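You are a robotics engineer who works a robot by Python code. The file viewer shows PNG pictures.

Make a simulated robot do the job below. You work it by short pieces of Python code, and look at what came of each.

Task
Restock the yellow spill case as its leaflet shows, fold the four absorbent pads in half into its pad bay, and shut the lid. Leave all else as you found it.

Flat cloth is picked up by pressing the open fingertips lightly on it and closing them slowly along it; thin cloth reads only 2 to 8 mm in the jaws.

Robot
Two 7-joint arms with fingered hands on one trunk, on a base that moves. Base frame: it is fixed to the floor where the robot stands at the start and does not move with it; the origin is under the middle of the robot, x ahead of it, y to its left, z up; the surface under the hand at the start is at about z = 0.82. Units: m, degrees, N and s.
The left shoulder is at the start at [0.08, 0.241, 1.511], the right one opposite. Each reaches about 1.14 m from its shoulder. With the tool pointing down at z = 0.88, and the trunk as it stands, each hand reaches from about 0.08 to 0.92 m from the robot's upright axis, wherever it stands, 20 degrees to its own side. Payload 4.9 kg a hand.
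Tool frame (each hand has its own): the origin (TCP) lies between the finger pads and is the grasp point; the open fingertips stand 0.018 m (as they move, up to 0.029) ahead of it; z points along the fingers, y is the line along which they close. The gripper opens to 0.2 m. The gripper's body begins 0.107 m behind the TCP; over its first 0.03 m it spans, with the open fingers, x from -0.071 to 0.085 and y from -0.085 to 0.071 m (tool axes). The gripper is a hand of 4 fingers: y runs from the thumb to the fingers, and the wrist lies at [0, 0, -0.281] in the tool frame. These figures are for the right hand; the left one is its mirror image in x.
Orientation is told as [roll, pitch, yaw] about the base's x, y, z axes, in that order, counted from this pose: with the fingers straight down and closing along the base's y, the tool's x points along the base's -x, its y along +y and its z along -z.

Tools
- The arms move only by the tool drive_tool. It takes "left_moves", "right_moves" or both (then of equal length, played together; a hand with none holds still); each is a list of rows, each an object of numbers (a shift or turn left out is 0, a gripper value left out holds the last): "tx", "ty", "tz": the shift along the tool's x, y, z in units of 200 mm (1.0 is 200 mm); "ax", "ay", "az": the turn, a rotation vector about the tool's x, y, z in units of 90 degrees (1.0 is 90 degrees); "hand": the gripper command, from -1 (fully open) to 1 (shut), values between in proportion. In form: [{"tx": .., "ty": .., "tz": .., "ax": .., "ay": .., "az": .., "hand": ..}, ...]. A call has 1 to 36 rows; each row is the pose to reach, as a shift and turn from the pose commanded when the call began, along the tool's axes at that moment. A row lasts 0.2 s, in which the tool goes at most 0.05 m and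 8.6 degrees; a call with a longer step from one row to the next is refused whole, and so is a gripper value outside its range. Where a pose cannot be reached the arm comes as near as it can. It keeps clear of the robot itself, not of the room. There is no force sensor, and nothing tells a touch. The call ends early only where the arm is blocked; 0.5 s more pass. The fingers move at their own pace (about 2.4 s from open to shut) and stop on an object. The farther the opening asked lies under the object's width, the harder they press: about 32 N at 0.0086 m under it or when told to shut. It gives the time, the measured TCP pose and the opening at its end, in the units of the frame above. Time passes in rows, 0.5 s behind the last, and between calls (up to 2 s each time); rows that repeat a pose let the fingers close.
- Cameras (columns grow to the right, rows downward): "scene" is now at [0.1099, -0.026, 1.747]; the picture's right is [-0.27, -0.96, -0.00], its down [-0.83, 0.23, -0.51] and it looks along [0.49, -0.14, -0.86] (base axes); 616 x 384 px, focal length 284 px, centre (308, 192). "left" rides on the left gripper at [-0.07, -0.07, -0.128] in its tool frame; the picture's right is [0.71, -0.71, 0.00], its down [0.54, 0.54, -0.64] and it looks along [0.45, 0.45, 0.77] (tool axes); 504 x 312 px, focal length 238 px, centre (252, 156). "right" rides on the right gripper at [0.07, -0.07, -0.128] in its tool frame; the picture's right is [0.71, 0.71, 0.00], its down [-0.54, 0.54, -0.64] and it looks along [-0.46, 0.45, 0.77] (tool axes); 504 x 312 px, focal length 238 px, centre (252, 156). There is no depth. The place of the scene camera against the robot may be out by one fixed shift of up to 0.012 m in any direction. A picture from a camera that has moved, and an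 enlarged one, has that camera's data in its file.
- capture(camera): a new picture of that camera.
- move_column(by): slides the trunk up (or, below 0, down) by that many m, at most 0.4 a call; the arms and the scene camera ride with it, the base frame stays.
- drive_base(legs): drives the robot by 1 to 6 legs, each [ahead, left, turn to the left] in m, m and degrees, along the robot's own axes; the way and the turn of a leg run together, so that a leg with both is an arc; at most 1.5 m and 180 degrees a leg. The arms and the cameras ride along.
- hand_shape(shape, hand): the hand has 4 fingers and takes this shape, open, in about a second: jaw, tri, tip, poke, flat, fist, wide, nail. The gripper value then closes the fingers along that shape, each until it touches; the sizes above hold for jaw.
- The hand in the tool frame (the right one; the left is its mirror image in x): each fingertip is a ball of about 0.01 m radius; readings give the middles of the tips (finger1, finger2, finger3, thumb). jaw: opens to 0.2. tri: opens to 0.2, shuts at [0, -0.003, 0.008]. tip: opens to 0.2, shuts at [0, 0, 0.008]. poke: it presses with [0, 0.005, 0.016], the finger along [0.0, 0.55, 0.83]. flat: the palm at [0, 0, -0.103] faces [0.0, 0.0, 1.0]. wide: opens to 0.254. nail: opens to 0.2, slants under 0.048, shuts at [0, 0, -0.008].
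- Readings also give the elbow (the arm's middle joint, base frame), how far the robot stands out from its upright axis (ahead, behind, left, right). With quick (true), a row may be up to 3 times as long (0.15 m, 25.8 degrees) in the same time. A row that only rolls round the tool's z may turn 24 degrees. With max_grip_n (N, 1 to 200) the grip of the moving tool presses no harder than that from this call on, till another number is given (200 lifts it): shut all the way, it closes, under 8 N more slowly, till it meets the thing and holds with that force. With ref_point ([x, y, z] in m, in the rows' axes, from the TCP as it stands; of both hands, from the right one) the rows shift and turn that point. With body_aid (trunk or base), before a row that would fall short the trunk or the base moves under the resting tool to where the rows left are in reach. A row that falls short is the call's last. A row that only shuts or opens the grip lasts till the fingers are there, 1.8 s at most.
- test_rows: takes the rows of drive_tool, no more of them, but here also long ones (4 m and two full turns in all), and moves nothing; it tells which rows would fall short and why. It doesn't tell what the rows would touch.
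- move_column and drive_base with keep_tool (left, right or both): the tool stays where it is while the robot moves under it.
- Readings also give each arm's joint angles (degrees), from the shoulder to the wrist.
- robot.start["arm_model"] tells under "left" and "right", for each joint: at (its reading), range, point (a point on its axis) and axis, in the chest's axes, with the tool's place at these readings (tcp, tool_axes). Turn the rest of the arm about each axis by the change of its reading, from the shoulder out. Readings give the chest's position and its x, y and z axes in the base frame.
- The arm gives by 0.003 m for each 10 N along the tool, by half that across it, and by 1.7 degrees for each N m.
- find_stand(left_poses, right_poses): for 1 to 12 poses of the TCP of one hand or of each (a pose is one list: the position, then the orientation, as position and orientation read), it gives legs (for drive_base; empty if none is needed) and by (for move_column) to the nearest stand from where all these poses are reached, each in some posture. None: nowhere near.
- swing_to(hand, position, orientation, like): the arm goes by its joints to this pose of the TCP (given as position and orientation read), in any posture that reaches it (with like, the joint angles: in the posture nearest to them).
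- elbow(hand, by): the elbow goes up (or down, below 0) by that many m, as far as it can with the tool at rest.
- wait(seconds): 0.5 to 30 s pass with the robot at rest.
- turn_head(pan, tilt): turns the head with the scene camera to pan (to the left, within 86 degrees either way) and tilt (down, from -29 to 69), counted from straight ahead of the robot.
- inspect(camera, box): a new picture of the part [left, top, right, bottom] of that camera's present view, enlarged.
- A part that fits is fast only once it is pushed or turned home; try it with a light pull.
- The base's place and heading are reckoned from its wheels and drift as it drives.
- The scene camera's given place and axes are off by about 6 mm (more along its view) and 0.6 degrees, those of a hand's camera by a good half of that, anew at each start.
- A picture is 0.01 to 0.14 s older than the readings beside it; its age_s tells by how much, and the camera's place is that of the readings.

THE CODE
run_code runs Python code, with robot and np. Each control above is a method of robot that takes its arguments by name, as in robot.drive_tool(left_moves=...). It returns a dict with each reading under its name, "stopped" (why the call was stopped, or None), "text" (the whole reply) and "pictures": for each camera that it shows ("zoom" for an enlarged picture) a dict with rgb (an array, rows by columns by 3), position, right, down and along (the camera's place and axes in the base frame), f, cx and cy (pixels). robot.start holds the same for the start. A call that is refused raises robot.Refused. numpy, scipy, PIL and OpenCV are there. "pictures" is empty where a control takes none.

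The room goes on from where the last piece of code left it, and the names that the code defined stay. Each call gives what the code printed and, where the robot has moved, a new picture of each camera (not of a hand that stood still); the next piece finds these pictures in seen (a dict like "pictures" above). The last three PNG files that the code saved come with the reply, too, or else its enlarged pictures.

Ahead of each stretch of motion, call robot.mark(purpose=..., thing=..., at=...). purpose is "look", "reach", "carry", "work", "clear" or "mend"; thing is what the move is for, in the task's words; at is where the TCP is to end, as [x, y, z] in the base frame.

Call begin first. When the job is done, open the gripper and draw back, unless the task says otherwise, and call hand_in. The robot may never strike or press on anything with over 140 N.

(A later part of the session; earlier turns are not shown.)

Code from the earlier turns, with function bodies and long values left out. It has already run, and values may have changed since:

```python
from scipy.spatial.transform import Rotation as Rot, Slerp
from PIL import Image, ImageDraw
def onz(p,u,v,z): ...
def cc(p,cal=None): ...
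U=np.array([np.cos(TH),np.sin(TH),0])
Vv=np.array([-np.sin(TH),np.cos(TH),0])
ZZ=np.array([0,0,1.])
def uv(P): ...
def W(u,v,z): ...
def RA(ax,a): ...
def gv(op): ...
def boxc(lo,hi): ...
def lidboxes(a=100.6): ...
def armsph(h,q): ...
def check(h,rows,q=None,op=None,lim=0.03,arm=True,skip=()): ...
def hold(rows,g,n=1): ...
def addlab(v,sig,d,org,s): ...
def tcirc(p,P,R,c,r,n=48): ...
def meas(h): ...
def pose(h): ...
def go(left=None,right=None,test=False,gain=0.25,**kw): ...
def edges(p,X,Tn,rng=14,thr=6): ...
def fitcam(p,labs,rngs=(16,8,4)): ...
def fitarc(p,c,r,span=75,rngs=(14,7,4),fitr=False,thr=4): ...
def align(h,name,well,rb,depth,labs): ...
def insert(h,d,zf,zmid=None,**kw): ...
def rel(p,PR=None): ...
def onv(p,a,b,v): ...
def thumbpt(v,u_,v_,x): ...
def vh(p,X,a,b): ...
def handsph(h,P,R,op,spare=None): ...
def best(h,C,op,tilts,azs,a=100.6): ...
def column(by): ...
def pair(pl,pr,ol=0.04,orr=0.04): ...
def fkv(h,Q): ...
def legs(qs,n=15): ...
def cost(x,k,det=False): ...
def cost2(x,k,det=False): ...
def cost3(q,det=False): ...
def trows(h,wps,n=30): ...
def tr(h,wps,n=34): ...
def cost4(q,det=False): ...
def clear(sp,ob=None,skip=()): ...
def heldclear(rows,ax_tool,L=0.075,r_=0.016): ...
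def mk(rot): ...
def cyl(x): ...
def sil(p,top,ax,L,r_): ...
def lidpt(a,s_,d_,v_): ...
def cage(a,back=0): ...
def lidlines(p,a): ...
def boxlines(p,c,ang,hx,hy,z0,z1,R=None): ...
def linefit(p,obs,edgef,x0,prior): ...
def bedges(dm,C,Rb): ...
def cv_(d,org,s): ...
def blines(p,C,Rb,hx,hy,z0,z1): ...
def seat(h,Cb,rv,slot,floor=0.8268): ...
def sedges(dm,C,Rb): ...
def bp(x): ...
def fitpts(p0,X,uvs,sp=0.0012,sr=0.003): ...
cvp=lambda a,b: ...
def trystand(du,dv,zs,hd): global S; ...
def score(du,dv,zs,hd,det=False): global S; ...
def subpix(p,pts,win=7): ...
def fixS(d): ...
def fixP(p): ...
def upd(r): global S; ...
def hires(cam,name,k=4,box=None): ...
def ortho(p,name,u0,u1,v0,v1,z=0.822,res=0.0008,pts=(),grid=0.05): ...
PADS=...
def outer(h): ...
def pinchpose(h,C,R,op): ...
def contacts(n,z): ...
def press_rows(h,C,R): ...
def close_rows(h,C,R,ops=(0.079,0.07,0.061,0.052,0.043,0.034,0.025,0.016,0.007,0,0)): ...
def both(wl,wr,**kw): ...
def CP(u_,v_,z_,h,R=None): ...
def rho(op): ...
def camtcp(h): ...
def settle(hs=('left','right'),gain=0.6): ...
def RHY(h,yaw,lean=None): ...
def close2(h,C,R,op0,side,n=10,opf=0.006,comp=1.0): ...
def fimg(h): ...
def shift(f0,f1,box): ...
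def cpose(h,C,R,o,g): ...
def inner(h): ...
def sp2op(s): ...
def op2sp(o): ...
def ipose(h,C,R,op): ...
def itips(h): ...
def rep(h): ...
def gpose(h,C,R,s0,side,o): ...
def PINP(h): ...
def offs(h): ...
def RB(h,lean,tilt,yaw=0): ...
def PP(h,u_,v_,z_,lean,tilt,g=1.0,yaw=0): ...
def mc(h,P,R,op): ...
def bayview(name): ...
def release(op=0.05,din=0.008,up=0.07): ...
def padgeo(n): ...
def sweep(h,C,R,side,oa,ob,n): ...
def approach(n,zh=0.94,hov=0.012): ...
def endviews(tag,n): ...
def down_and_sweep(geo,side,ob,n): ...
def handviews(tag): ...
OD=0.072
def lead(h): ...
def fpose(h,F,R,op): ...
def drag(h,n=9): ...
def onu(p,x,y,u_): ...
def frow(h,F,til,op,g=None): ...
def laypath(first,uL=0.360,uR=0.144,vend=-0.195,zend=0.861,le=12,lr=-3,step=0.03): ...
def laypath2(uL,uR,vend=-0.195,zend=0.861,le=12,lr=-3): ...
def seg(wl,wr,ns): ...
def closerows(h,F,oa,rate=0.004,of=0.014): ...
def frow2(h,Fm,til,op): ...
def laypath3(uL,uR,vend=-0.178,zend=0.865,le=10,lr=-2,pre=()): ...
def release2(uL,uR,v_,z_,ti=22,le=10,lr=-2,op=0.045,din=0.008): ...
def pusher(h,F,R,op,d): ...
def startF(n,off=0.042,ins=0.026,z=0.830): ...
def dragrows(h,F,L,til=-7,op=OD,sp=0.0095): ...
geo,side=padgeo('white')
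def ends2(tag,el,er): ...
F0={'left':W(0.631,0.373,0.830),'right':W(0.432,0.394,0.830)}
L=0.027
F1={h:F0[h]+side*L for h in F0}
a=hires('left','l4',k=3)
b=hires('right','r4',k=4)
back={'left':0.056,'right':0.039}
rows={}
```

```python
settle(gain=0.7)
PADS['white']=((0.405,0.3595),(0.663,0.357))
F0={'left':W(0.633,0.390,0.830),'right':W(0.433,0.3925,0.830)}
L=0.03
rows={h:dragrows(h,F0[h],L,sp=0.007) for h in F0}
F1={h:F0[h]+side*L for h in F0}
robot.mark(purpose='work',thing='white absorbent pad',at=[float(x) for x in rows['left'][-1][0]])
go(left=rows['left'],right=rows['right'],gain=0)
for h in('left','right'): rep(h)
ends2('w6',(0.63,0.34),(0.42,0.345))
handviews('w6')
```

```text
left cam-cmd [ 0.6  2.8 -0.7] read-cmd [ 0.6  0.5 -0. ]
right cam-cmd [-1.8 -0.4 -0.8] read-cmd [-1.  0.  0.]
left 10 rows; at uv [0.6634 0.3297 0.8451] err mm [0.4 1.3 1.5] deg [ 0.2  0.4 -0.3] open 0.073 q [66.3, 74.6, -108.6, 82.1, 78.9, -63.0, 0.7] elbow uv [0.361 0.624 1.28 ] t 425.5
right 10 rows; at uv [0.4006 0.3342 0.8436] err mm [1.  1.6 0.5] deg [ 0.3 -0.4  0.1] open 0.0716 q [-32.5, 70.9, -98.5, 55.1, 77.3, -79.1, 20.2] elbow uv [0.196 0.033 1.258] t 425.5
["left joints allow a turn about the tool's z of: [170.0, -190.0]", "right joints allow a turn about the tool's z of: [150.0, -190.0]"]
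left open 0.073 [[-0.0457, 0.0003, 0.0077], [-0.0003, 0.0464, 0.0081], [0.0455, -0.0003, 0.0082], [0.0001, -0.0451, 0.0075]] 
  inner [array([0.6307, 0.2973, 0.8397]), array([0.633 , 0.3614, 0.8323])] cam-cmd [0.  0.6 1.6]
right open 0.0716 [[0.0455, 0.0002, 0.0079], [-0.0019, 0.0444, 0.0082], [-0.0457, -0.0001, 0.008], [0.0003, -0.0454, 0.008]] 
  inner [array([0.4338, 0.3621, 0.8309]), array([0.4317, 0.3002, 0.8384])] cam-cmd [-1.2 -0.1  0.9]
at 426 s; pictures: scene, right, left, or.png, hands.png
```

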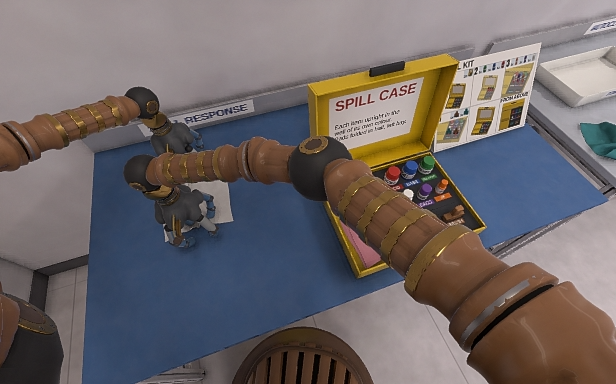

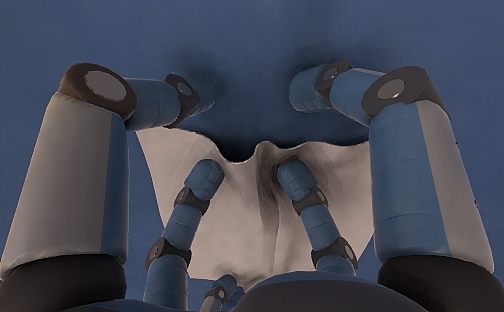

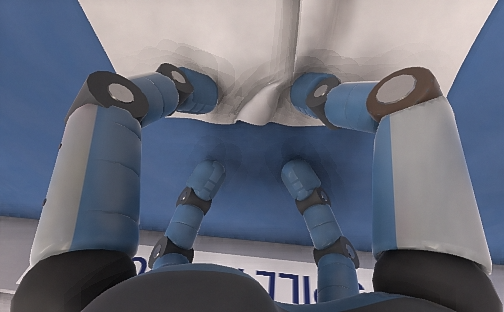

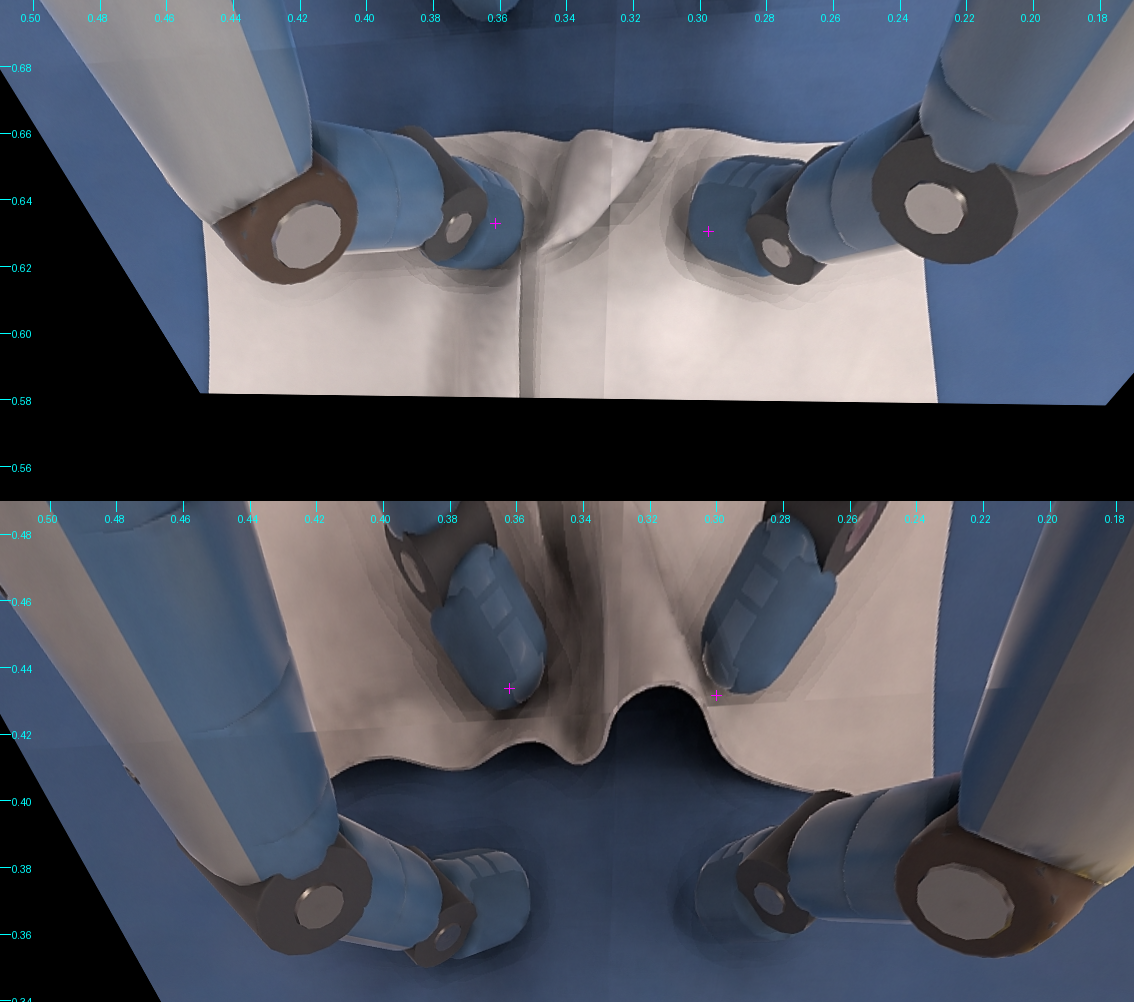

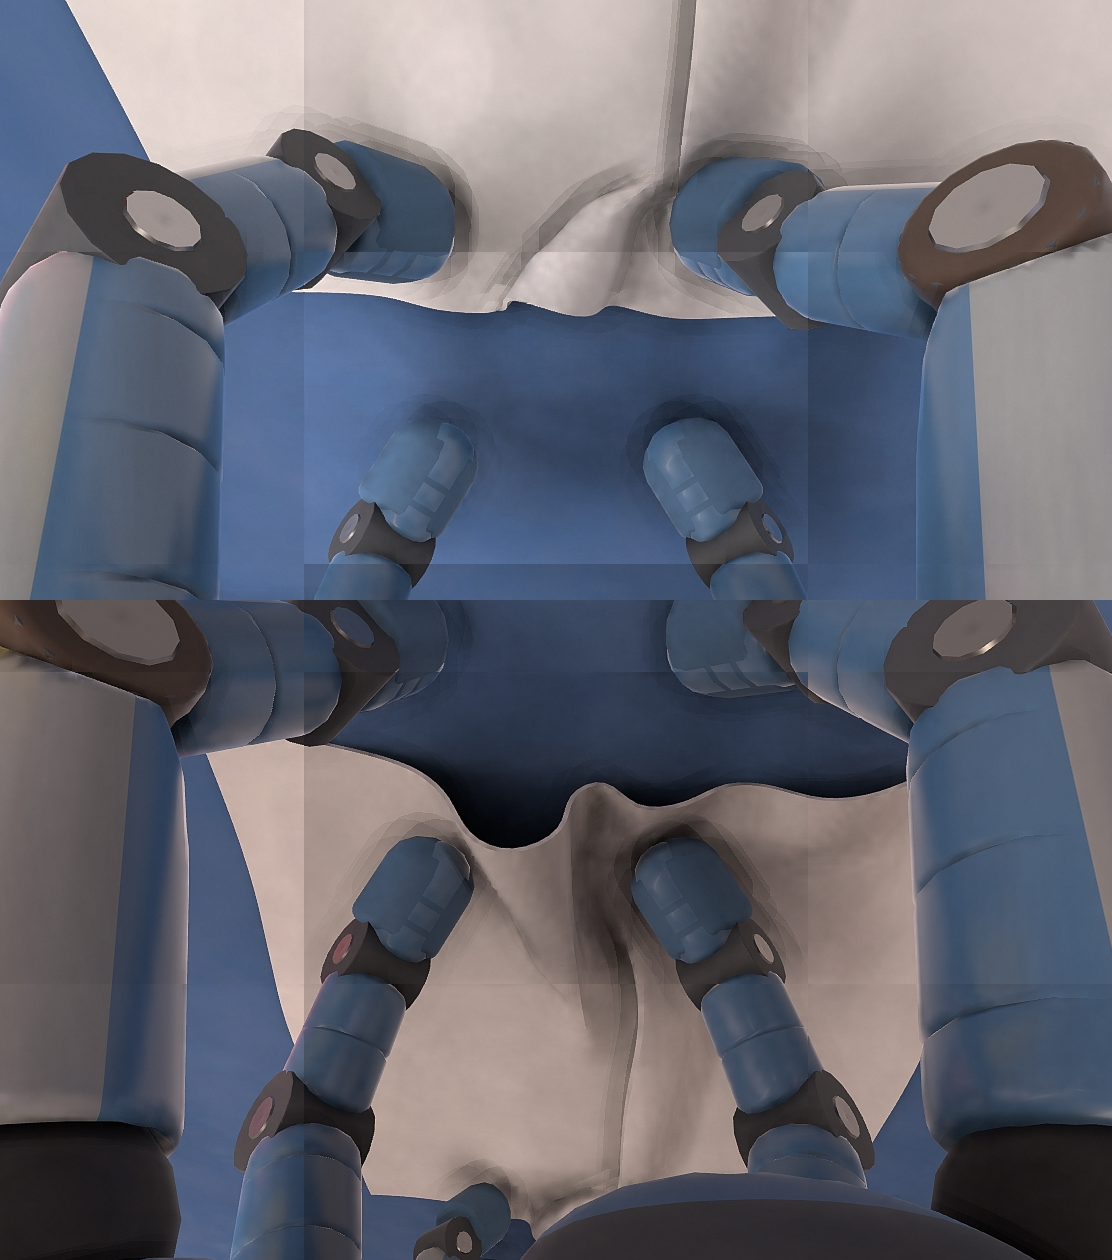

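```python
Fs={'left':W(0.620,0.425,0.830),'right':W(0.446,0.423,0.830)};PULL=0.054;rows={}
for h in Fs:
    a_,b_=F1[h],Fs[h]
    r=[frow(h,a_+ZZ*0.006,-8,OD),frow(h,a_+(b_-a_)*0.12+ZZ*0.016,-9,OD),frow(h,a_+(b_-a_)*0.45+ZZ*0.021,-10,OD),frow(h,a_+(b_-a_)*0.82+ZZ*0.018,-10,OD),frow(h,b_+ZZ*0.009,-10,OD),frow(h,b_+ZZ*0.002,-10,OD),frow(h,b_,-10,OD)]
    n=6
    r+=[frow(h,b_-side*PULL*t,-10,OD) for t in np.r_[0.5,np.arange(1,n)+0.5,n]/n]
    Fe=b_-side*PULL;Fn={'left':W(0.633,0.408,0.842),'right':W(0.433,0.410,0.842)}[h]
    r+=[frow(h,Fe+ZZ*0.004,-10,OD),frow(h,Fe+(Fn-Fe)*0.1+ZZ*0.011,-9,OD),frow(h,Fe+(Fn-Fe)*0.45+ZZ*0.01,-8,OD),frow(h,Fe+(Fn-Fe)*0.82+ZZ*0.004,-7,OD),frow(h,Fn,-7,OD)]
    rows[h]=r
check('left',rows['left'],lim=0.02);check('right',rows['right'],lim=0.02);pair(rows['left'],rows['right'],OD,OD)
r=go(left=rows['left'],right=rows['right'],test=True)
```

```text
left 19 rows; close: {'table': (0.0, 6)} ik err 0.0 q [  70.   76. -109.   83.   80.  -63.   -3.] elbow [0.35 0.65 1.28]
right 19 rows; close: {'table': (0.0, 6)} ik err 0.234 q [-62.  70. -67.   2.  63. -83.  -6.] elbow [0.11 0.24 1.28]
arms apart (0.021, 13)
19 rows: right hand would fall short: row 9, 10, 11, 12, 13, 14, 15, 16 (row 9: the arm is stretched; short by 0.004 m and 0.0 degrees; another posture of the arm reaches the last pose; with body_aid the robot looks for a place from which the rows are in reach)
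left fingertips at the last pose, as now bent (base frame): [[0.566, 0.437, 0.85], [0.63, 0.446, 0.853], [0.621, 0.51, 0.846], [0.557, 0.501, 0.842]]
right fingertips at the last pose, as now bent (base frame): [[0.297, 0.464, 0.844], [0.361, 0.47, 0.842], [0.37, 0.409, 0.849], [0.305, 0.4, 0.852]]
at 426 s; pictures: scene
```

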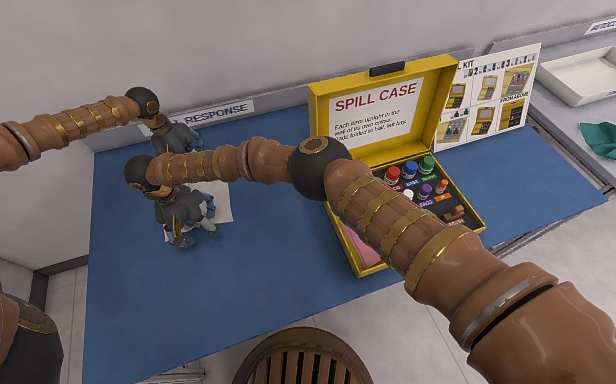

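```python
Fs={'left':W(0.620,0.256,0.830),'right':W(0.444,0.257,0.830)};PULL=0.058;rows={}
for h in Fs:
    a_,b_=F1[h],Fs[h]
    r=[frow(h,a_+ZZ*0.007,-7,OD),frow(h,a_+ZZ*0.022,-7,OD),frow(h,a_+(b_-a_)*0.15+ZZ*0.032,-7,OD),frow(h,a_+(b_-a_)*0.45+ZZ*0.034,-7,OD),frow(h,a_+(b_-a_)*0.75+ZZ*0.03,-7,OD),frow(h,a_+(b_-a_)*0.95+ZZ*0.018,-7,OD),frow(h,b_+ZZ*0.007,-7,OD),frow(h,b_+ZZ*0.001,-7,OD),frow(h,b_,-7,OD)]
    n=6
    r+=[frow(h,b_+side*PULL*t,-7,OD) for t in np.r_[0.5,np.arange(1,n)+0.5,n]/n]
    Fe=b_+side*PULL;Fn={'left':W(0.632,0.337,0.842),'right':W(0.432,0.339,0.842)}[h]
    r+=[frow(h,Fe+ZZ*0.004,-7,OD),frow(h,Fe+(Fn-Fe)*0.05+ZZ*0.013,-7,OD),frow(h,Fe+(Fn-Fe)*0.27+ZZ*0.016,-7,OD),frow(h,Fe+(Fn-Fe)*0.56+ZZ*0.013,-7,OD),frow(h,Fe+(Fn-Fe)*0.84+ZZ*0.006,-7,OD),frow(h,Fn,-7,OD)]
    rows[h]=r
check('left',rows['left'],lim=0.02);check('right',rows['right'],lim=0.02);pair(rows['left'],rows['right'],OD,OD)
r=go(left=rows['left'],right=rows['right'],test=True)
if 'every row is in reach' in r['text']:
    robot.mark(purpose='mend',thing='white absorbent pad',at=[float(x) for x in rows['left'][-1][0]])
    go(left=rows['left'],right=rows['right'])
    for h in('left','right'): rep(h)
    ends2('w7',(0.63,0.30),(0.42,0.305))
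    handviews('w7')
```

```text
left 22 rows; close: {'table': (0.0, 8)} ik err 0.0 q [  64.   75. -108.   83.   79.  -64.    4.] elbow [0.37 0.62 1.28]
right 22 rows; close: {'table': (0.0, 8)} ik err 0.0 q [-28.  72. -99.  61.  77. -80.  21.] elbow [0.2  0.01 1.26]
arms apart (0.053, 6)
22 rows: every row is in reach
left fingertips at the last pose, as now bent (base frame): [[0.576, 0.367, 0.85], [0.64, 0.376, 0.853], [0.632, 0.44, 0.846], [0.567, 0.431, 0.842]]
right fingertips at the last pose, as now bent (base frame): [[0.307, 0.394, 0.844], [0.372, 0.4, 0.842], [0.38, 0.338, 0.849], [0.316, 0.33, 0.852]]
left 22 rows; at uv [0.6653 0.3049 0.8557] err mm [ 2.4 -0.5  0.1] deg [-0.4  0.  -0.2] open 0.0717 q [64.8, 74.7, -107.5, 82.8, 78.6, -63.5, 2.8] elbow uv [0.364 0.612 1.278] t 430.5
right 22 rows; at uv [0.3984 0.3092 0.8552] err mm [-0.9  0.1  0.1] deg [-0.2  0.3 -0.1] open 0.072 q [-28.6, 72.3, -100.0, 60.1, 78.2, -80.3, 21.4] elbow uv [0.201 0.003 1.267] t 430.5
["left joints allow a turn about the tool's z of: [170.0, -190.0]", "right joints allow a turn about the tool's z of: [150.0, -190.0]"]
left open 0.0717 [[-0.0457, 0.0003, 0.0077], [-0.0003, 0.0464, 0.0081], [0.0455, -0.0003, 0.0082], [0.0001, -0.0454, 0.0084]] 
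  inner [array([0.6326, 0.2724, 0.8505]), array([0.6347, 0.3365, 0.8415])] cam-cmd [ 0.9  0.2 -1.4]
right open 0.072 [[0.0455, 0.0002, 0.0079], [0.0, 0.0461, 0.0087], [-0.0457, -0.0001, 0.008], [0.0003, -0.0454, 0.008]] 
  inner [array([0.4315, 0.3393, 0.841 ]), array([0.4293, 0.275 , 0.8498])] cam-cmd [ 0.6 -2.1  2. ]
at 430 s; pictures: scene, right, left, or.png, hands.png
```

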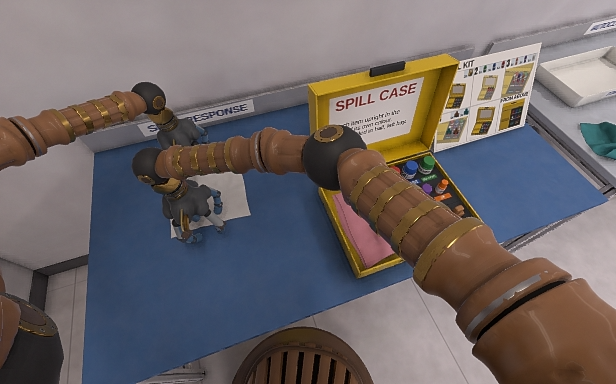

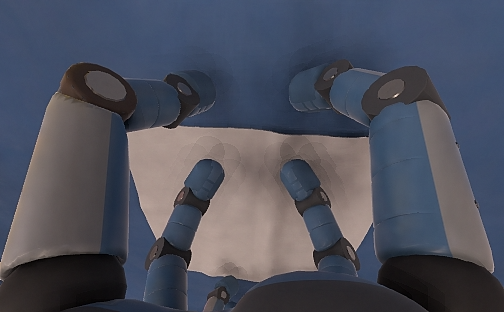

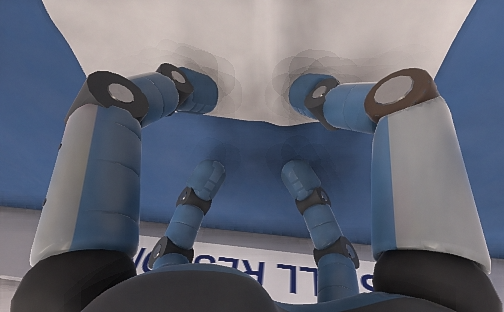

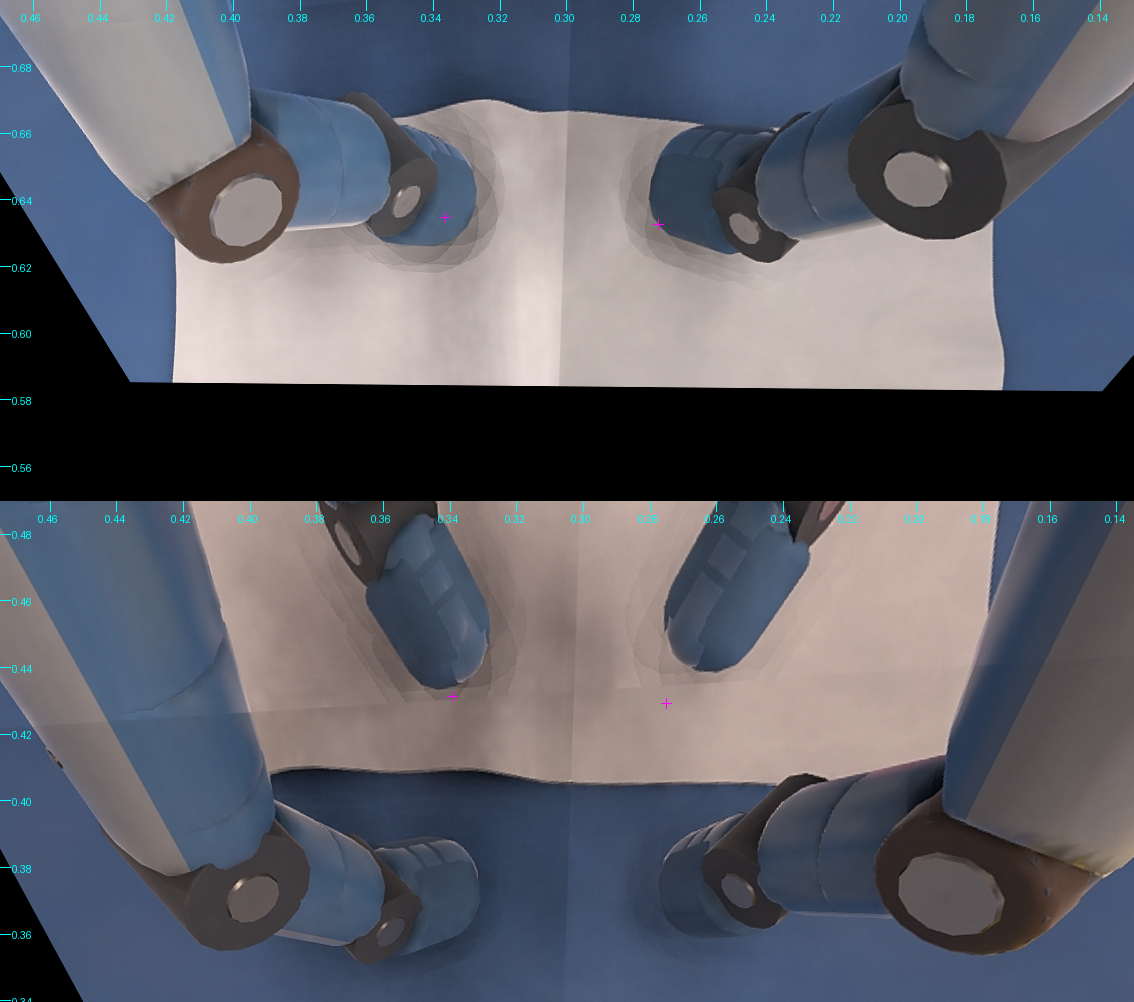

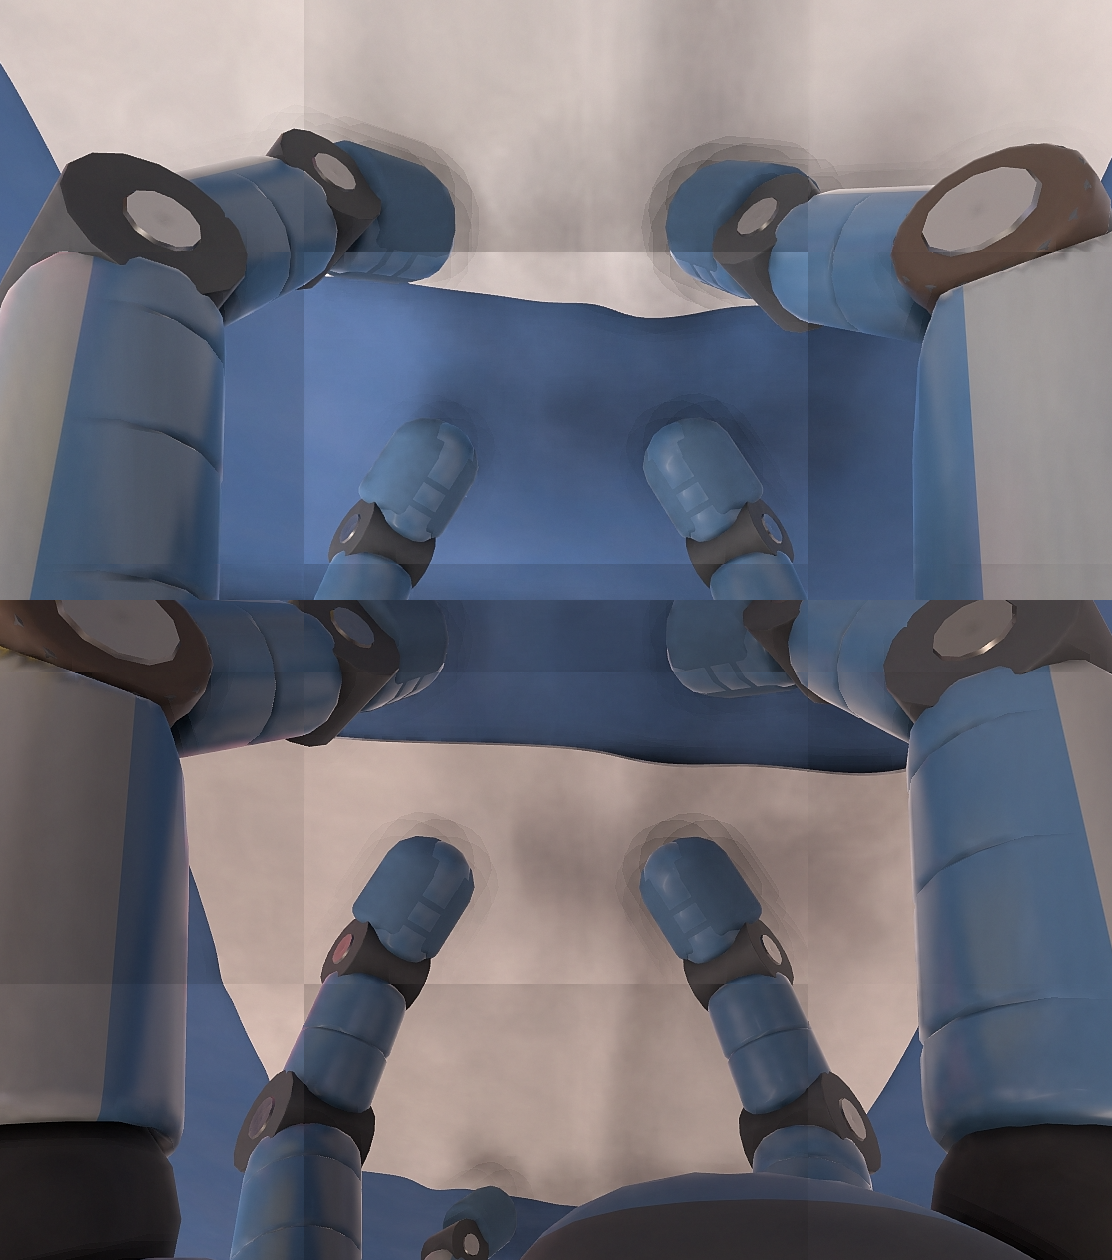

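```python
settle(gain=0.7)
F0={'left':W(0.639,0.3215,0.830),'right':W(0.433,0.331,0.830)}
L=0.021
rows={}
for h in F0:
    r=dragrows(h,F0[h],L,sp=0.008)
    rows[h]=[frow(h,F0[h]+ZZ*0.01-side*0.003,-7,OD)]+r
F1={h:F0[h]+side*L for h in F0}
robot.mark(purpose='work',thing='white absorbent pad',at=[float(x) for x in rows['left'][-1][0]])
go(left=rows['left'],right=rows['right'],gain=0)
for h in('left','right'): rep(h)
ends2('w8',(0.63,0.29),(0.42,0.295))
handviews('w8')
```

```text
left cam-cmd [ 0.9  0.2 -1.4] read-cmd [ 1.8 -0.4  0.1]
right cam-cmd [ 0.6 -2.1  2. ] read-cmd [-0.7  0.1  0. ]
left 9 rows; at uv [0.6666 0.2693 0.8461] err mm [-2.7  0.4  2.5] deg [ 0.3  0.2 -0.1] open 0.0733 q [60.4, 73.9, -107.5, 80.2, 78.2, -63.4, 4.8] elbow uv [0.38  0.582 1.273] t 432.8
right 9 rows; at uv [0.4011 0.285  0.8455] err mm [1.3 4.9 2.4] deg [ 0.8 -0.3  0.2] open 0.0716 q [-24.9, 71.2, -100.6, 63.4, 76.1, -78.8, 21.0] elbow uv [ 0.204 -0.02   1.261] t 432.8
["left joints allow a turn about the tool's z of: [170.0, -190.0]", "right joints allow a turn about the tool's z of: [150.0, -190.0]"]
left open 0.0733 [[-0.0457, 0.0003, 0.0077], [-0.0003, 0.0464, 0.0081], [0.0455, -0.0003, 0.0082], [0.0004, -0.0466, 0.0084]] 
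  inner [array([0.634 , 0.2368, 0.8406]), array([0.6354, 0.302 , 0.8322])] cam-cmd [-0.8  2.3  0.7]
right open 0.0716 [[0.0455, 0.0002, 0.0079], [0.0004, 0.0461, 0.0084], [-0.0457, -0.0001, 0.008], [0.0003, -0.0454, 0.008]] 
  inner [array([0.4338, 0.3159, 0.8325]), array([0.4322, 0.2511, 0.84  ])] cam-cmd [-0.1 -1.   1.3]
at 433 s; pictures: scene, right, left, or.png, hands.png
```

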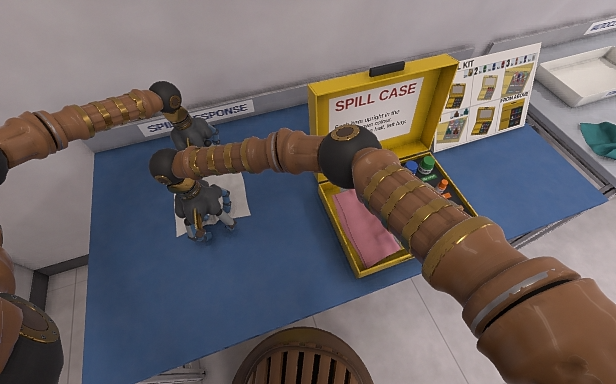

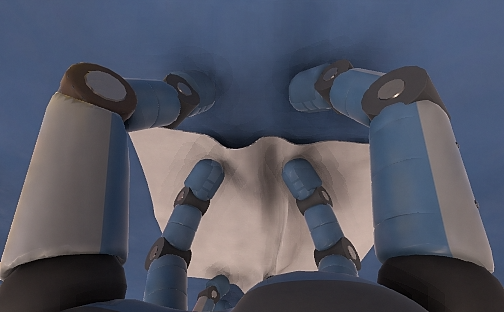

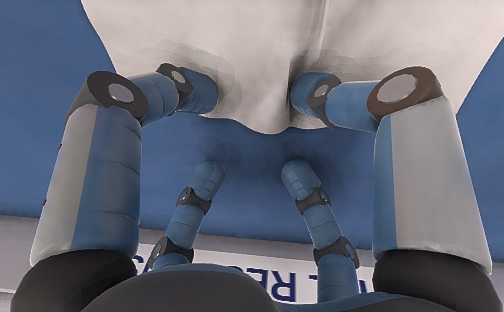

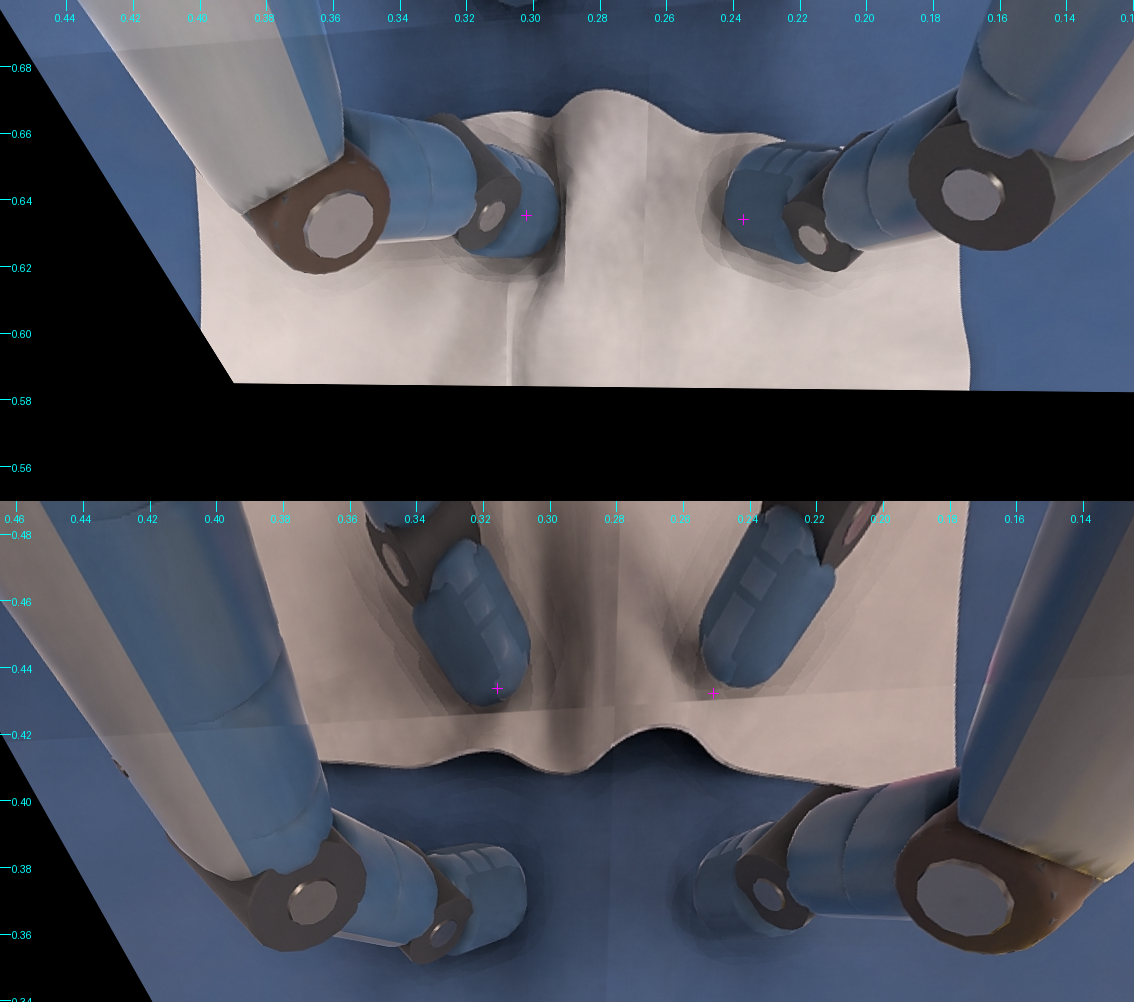

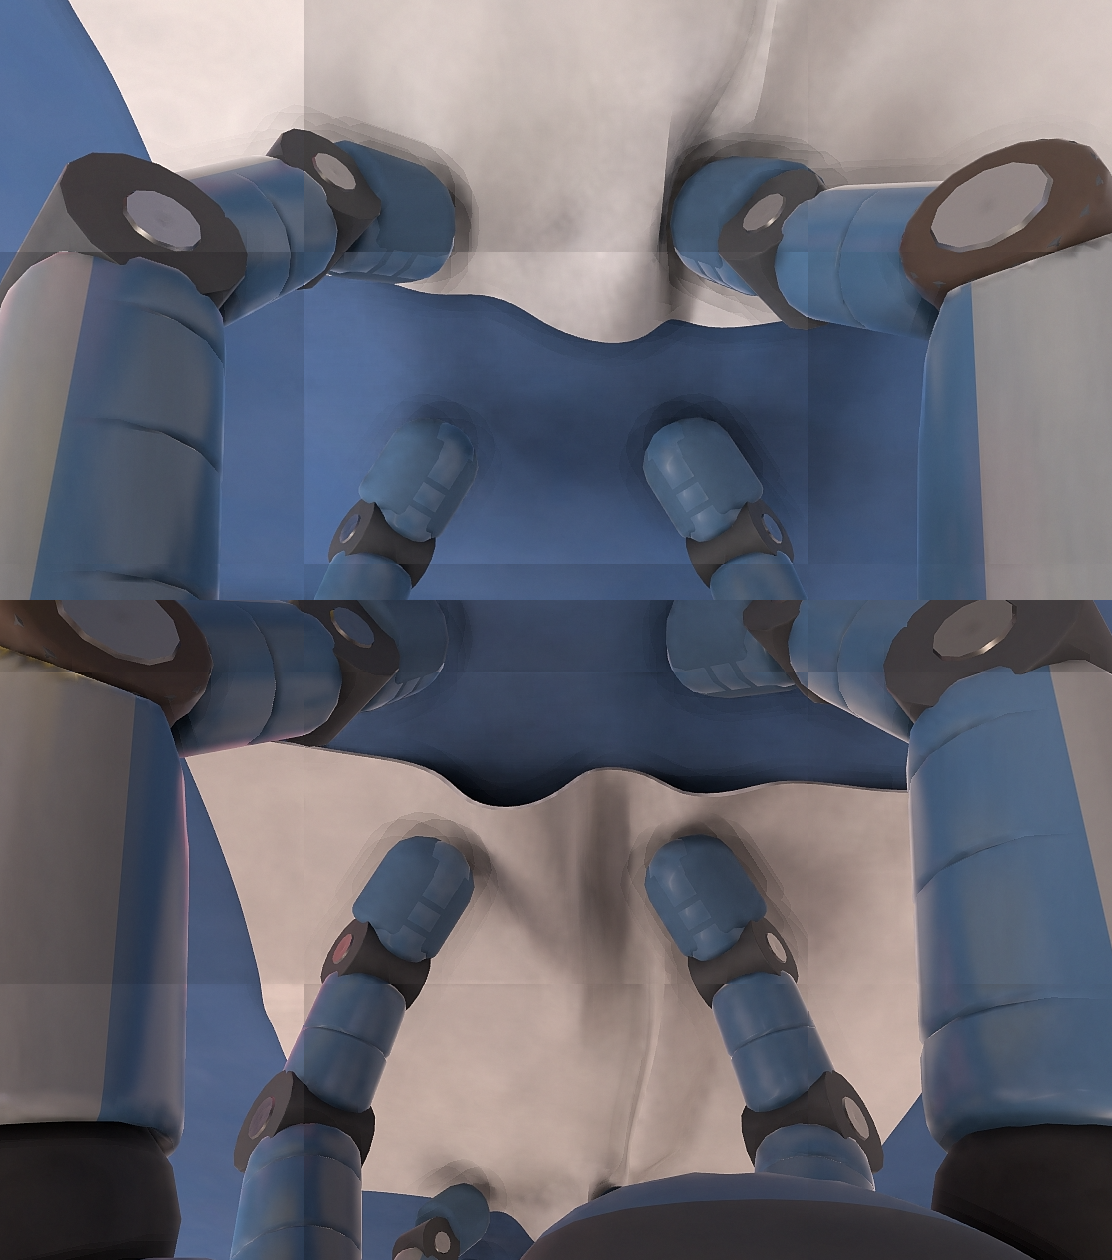

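```python
L=0.031;n=4
rows={h:[frow(h,F1[h]+side*L*t,-7,OD) for t in np.r_[0.5,np.arange(1,n)+0.5,n]/n] for h in F1}
F1={h:F1[h]+side*L for h in F1}
robot.mark(purpose='work',thing='white absorbent pad',at=[float(x) for x in rows['left'][-1][0]])
go(left=rows['left'],right=rows['right'],gain=0)
for h in('left','right'): rep(h)
ends2('w9',(0.63,0.27),(0.42,0.275))
handviews('w9')
```

```text
left 5 rows; at uv [0.6659 0.2399 0.8443] err mm [-2.5  2.   0.7] deg [ 0.4  0.3 -0.2] open 0.0718 q [57.2, 74.0, -107.5, 79.2, 78.3, -63.3, 7.1] elbow uv [0.39  0.562 1.274] t 434.3
right 5 rows; at uv [0.401  0.254  0.8434] err mm [2.  4.9 0.3] deg [ 0.7 -0.5  0.5] open 0.0717 q [-20.7, 71.6, -102.2, 67.4, 75.9, -78.5, 21.2] elbow uv [ 0.201 -0.052  1.262] t 434.3
["left joints allow a turn about the tool's z of: [180.0, -170.0]", "right joints allow a turn about the tool's z of: [160.0, -190.0]"]
left open 0.0718 [[-0.0457, 0.0003, 0.0077], [-0.0003, 0.0464, 0.0081], [0.0455, -0.0003, 0.0082], [-0.0006, -0.0446, 0.0076]] 
  inner [array([0.6333, 0.2075, 0.8388]), array([0.6353, 0.2707, 0.8316])] cam-cmd [-1.2  2.4  1.2]
right open 0.0717 [[0.0455, 0.0002, 0.0079], [-0.0011, 0.046, 0.0074], [-0.0457, -0.0001, 0.008], [0.0003, -0.0454, 0.008]] 
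  inner [array([0.4346, 0.284 , 0.8316]), array([0.4324, 0.2202, 0.8381])] cam-cmd [-0.   1.1  1.6]
at 434 s; pictures: scene, right, left, or.png, hands.png
```

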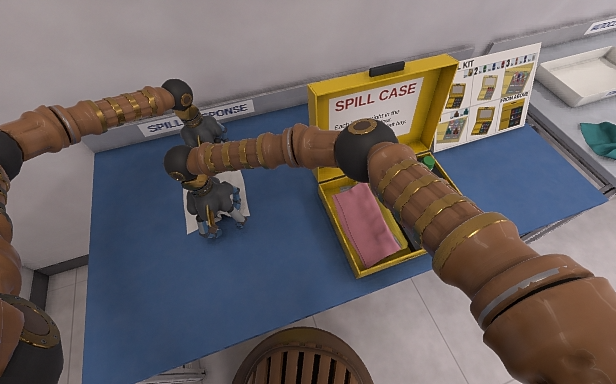

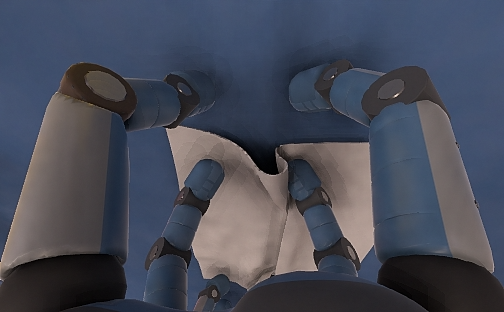

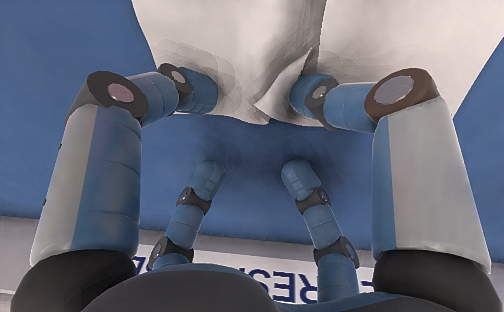

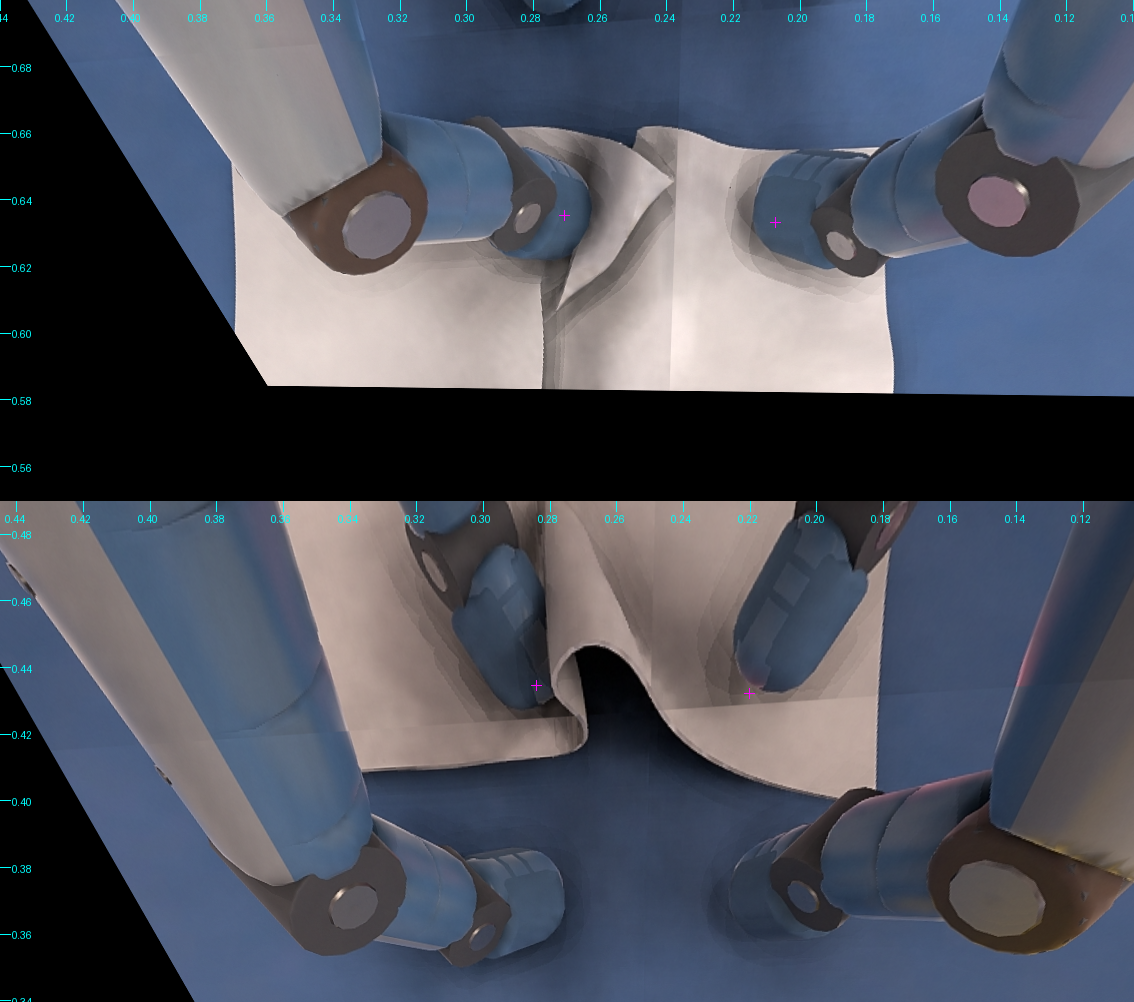

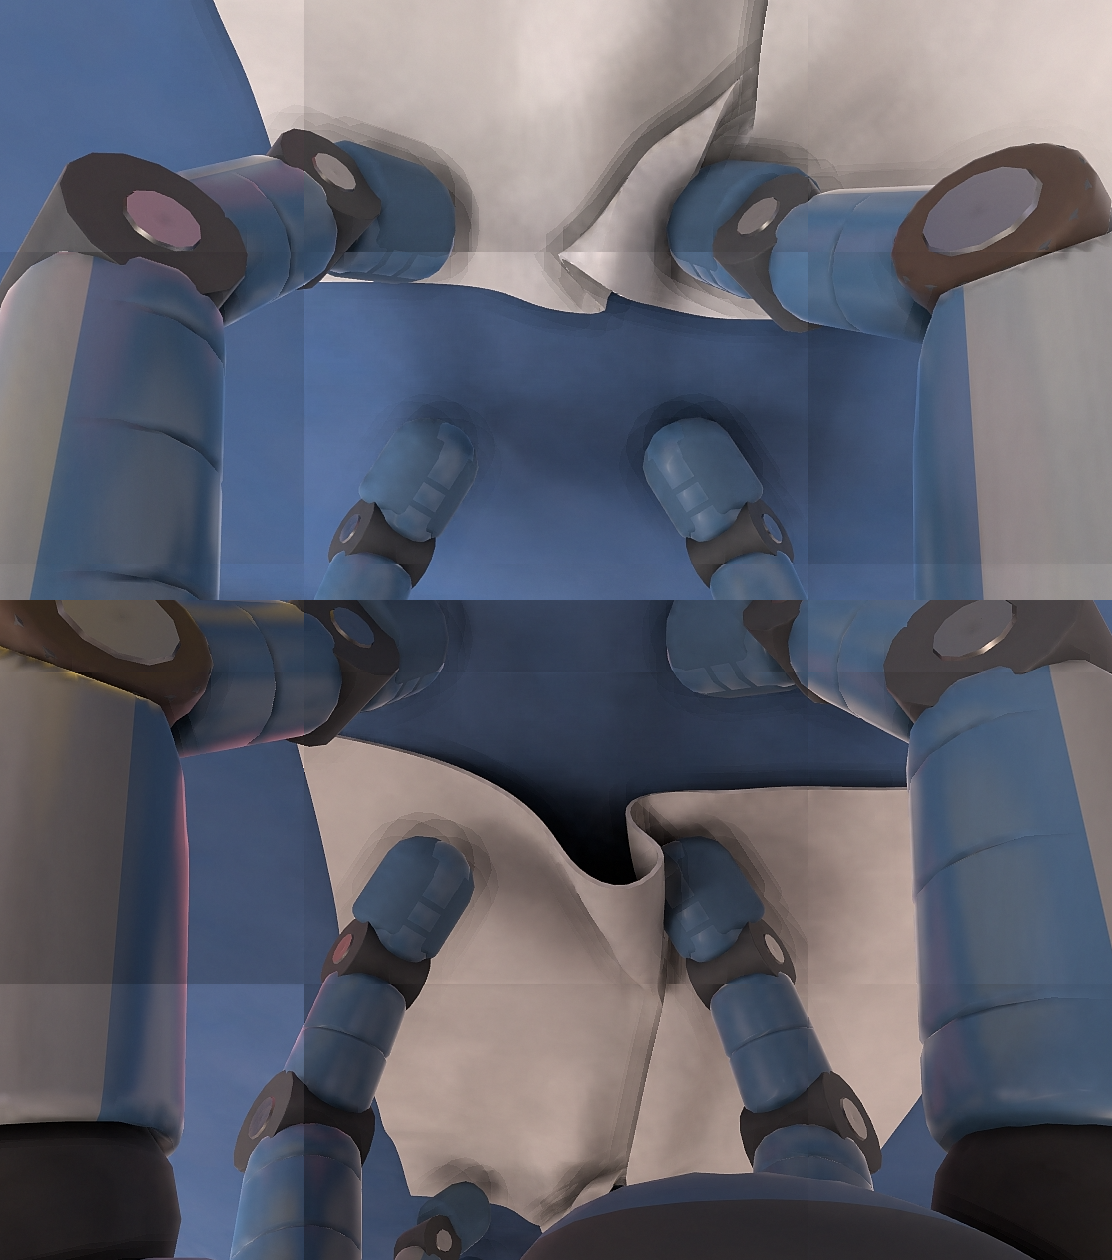

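```python
DAX=U.copy()
def frow(h,F,til,op,g=None):
    R=RA(DAX,til)@geo[h][1];return (fpose(h,F,R,op),R,gv(op) if g is None else g)
Fs={'left':W(0.620,0.350,0.830),'right':W(0.446,0.357,0.830)};PULL=0.060;rowsA={};Fe={}
for h in Fs:
    a_,b_=F1[h],Fs[h]
    r=[frow(h,a_+ZZ*0.006-side*0.005,-7,OD),frow(h,a_+(b_-a_)*0.15+ZZ*0.022,-7,OD),frow(h,a_+(b_-a_)*0.33+ZZ*0.038,-7,OD),frow(h,a_+(b_-a_)*0.65+ZZ*0.04,-8,OD),frow(h,a_+(b_-a_)*0.93+ZZ*0.028,-10,OD),frow(h,b_+ZZ*0.011,-11,OD),frow(h,b_+ZZ*0.002,-11,OD),frow(h,b_,-11,OD)]
    n=6
    r+=[frow(h,b_-side*PULL*t,-11+4*t,OD) for t in np.r_[0.5,np.arange(1,n)+0.5,n]/n]
    Fe[h]=b_-side*PULL
    r+=[frow(h,Fe[h]+ZZ*0.004,-7,OD),frow(h,Fe[h]+ZZ*0.014,-7,OD)]
    rowsA[h]=r
# turn the pair of hands through 90 degrees over the pad
geo_old,side_old=geo,side
PADS['white2']=((0.538,0.185),(0.538,0.432))
geo,side=padgeo('white2');DAX=Vv.copy()
Fx=startF('white2',off=0.038,ins=0.027);print({h:uv(Fx[h]) for h in Fx},uv(side))
end={h:frow(h,Fx[h]+ZZ*0.013,-7,OD) for h in Fx}
geo_new,side_new=geo,side
c0=(rowsA['left'][-1][0]+rowsA['right'][-1][0])/2;c1=(end['left'][0]+end['right'][0])/2
rowsB={}
n=13;ts=np.arange(1,n+1)/n;ss=0.35*(3*ts**2-2*ts**3)+0.65*ts
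for h in Fx:
    P0,R0,g=rowsA[h][-1];P1,R1,_=end[h];d0=P0-c0;d1=RA(ZZ,-90)@(P1-c1);R1b=RA(ZZ,-90)@R1;rv=Rot.from_matrix(R0.T@R1b).as_rotvec()
    rowsB[h]=[(c0+(c1-c0)*s_+RA(ZZ,90*s_)@(d0+(d1-d0)*s_)+ZZ*0.015*np.sin(np.pi*s_),RA(ZZ,90*s_)@R0@Rot.from_rotvec(rv*s_).as_matrix(),g) for s_ in ss]
rows={h:rowsA[h]+rowsB[h] for h in Fx}
for h in rows: print(max(np.degrees(Rot.from_matrix(a_[1].T@b_[1]).magnitude()) for a_,b_ in zip(rows[h],rows[h][1:])))
check('left',rows['left'],lim=0.02);check('right',rows['right'],lim=0.02);pair(rows['left'],rows['right'],OD,OD)
r=go(left=rows['left'],right=rows['right'],test=True)
```

```text
{'right': array([0.5  , 0.212, 0.83 ]), 'left': array([0.5  , 0.402, 0.83 ])} [ 1. -0. -0.]
8.26411827044775
8.264118270447748
left 30 rows; close: {'table': (0.0, 7)} ik err 0.0 q [  88.   68. -110.  109.   54.  -78.  102.] elbow [0.24 0.73 1.23]
right 30 rows; close: {'table': (0.0, 7)} ik err 0.0 q [ -18.   75. -106.   55.   79.  -66.  -84.] elbow [ 0.21 -0.07  1.29]
arms apart (0.035, 14)
30 rows: every row is in reach
left fingertips at the last pose, as now bent (base frame): [[0.489, 0.484, 0.851], [0.478, 0.548, 0.855], [0.414, 0.537, 0.847], [0.426, 0.474, 0.843]]
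right fingertips at the last pose, as now bent (base frame): [[0.469, 0.224, 0.844], [0.458, 0.289, 0.841], [0.522, 0.299, 0.849], [0.532, 0.235, 0.852]]
at 434 s; pictures: scene
```

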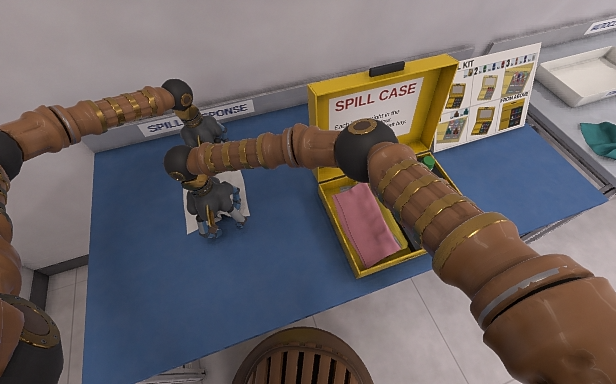

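```python
s=hires('scene','wall',k=3,box=[0,100,150,384]);Image.fromarray(s['rgb'][300:1152,0:450]).save('wall.png')
for px in[(47,272),(44,300),(60,272),(85,264)]:
    print(px,uv(onz(cc(s),px[0]*3,px[1]*3,0.0)))
```

```text
(47, 272) [0.8938 1.3938 0.    ]
(44, 300) [ 0.7294  1.39   -0.    ]
(60, 272) [0.8691 1.3239 0.    ]
(85, 264) [0.8723 1.1919 0.    ]
at 434 s; pictures: wall.png
```

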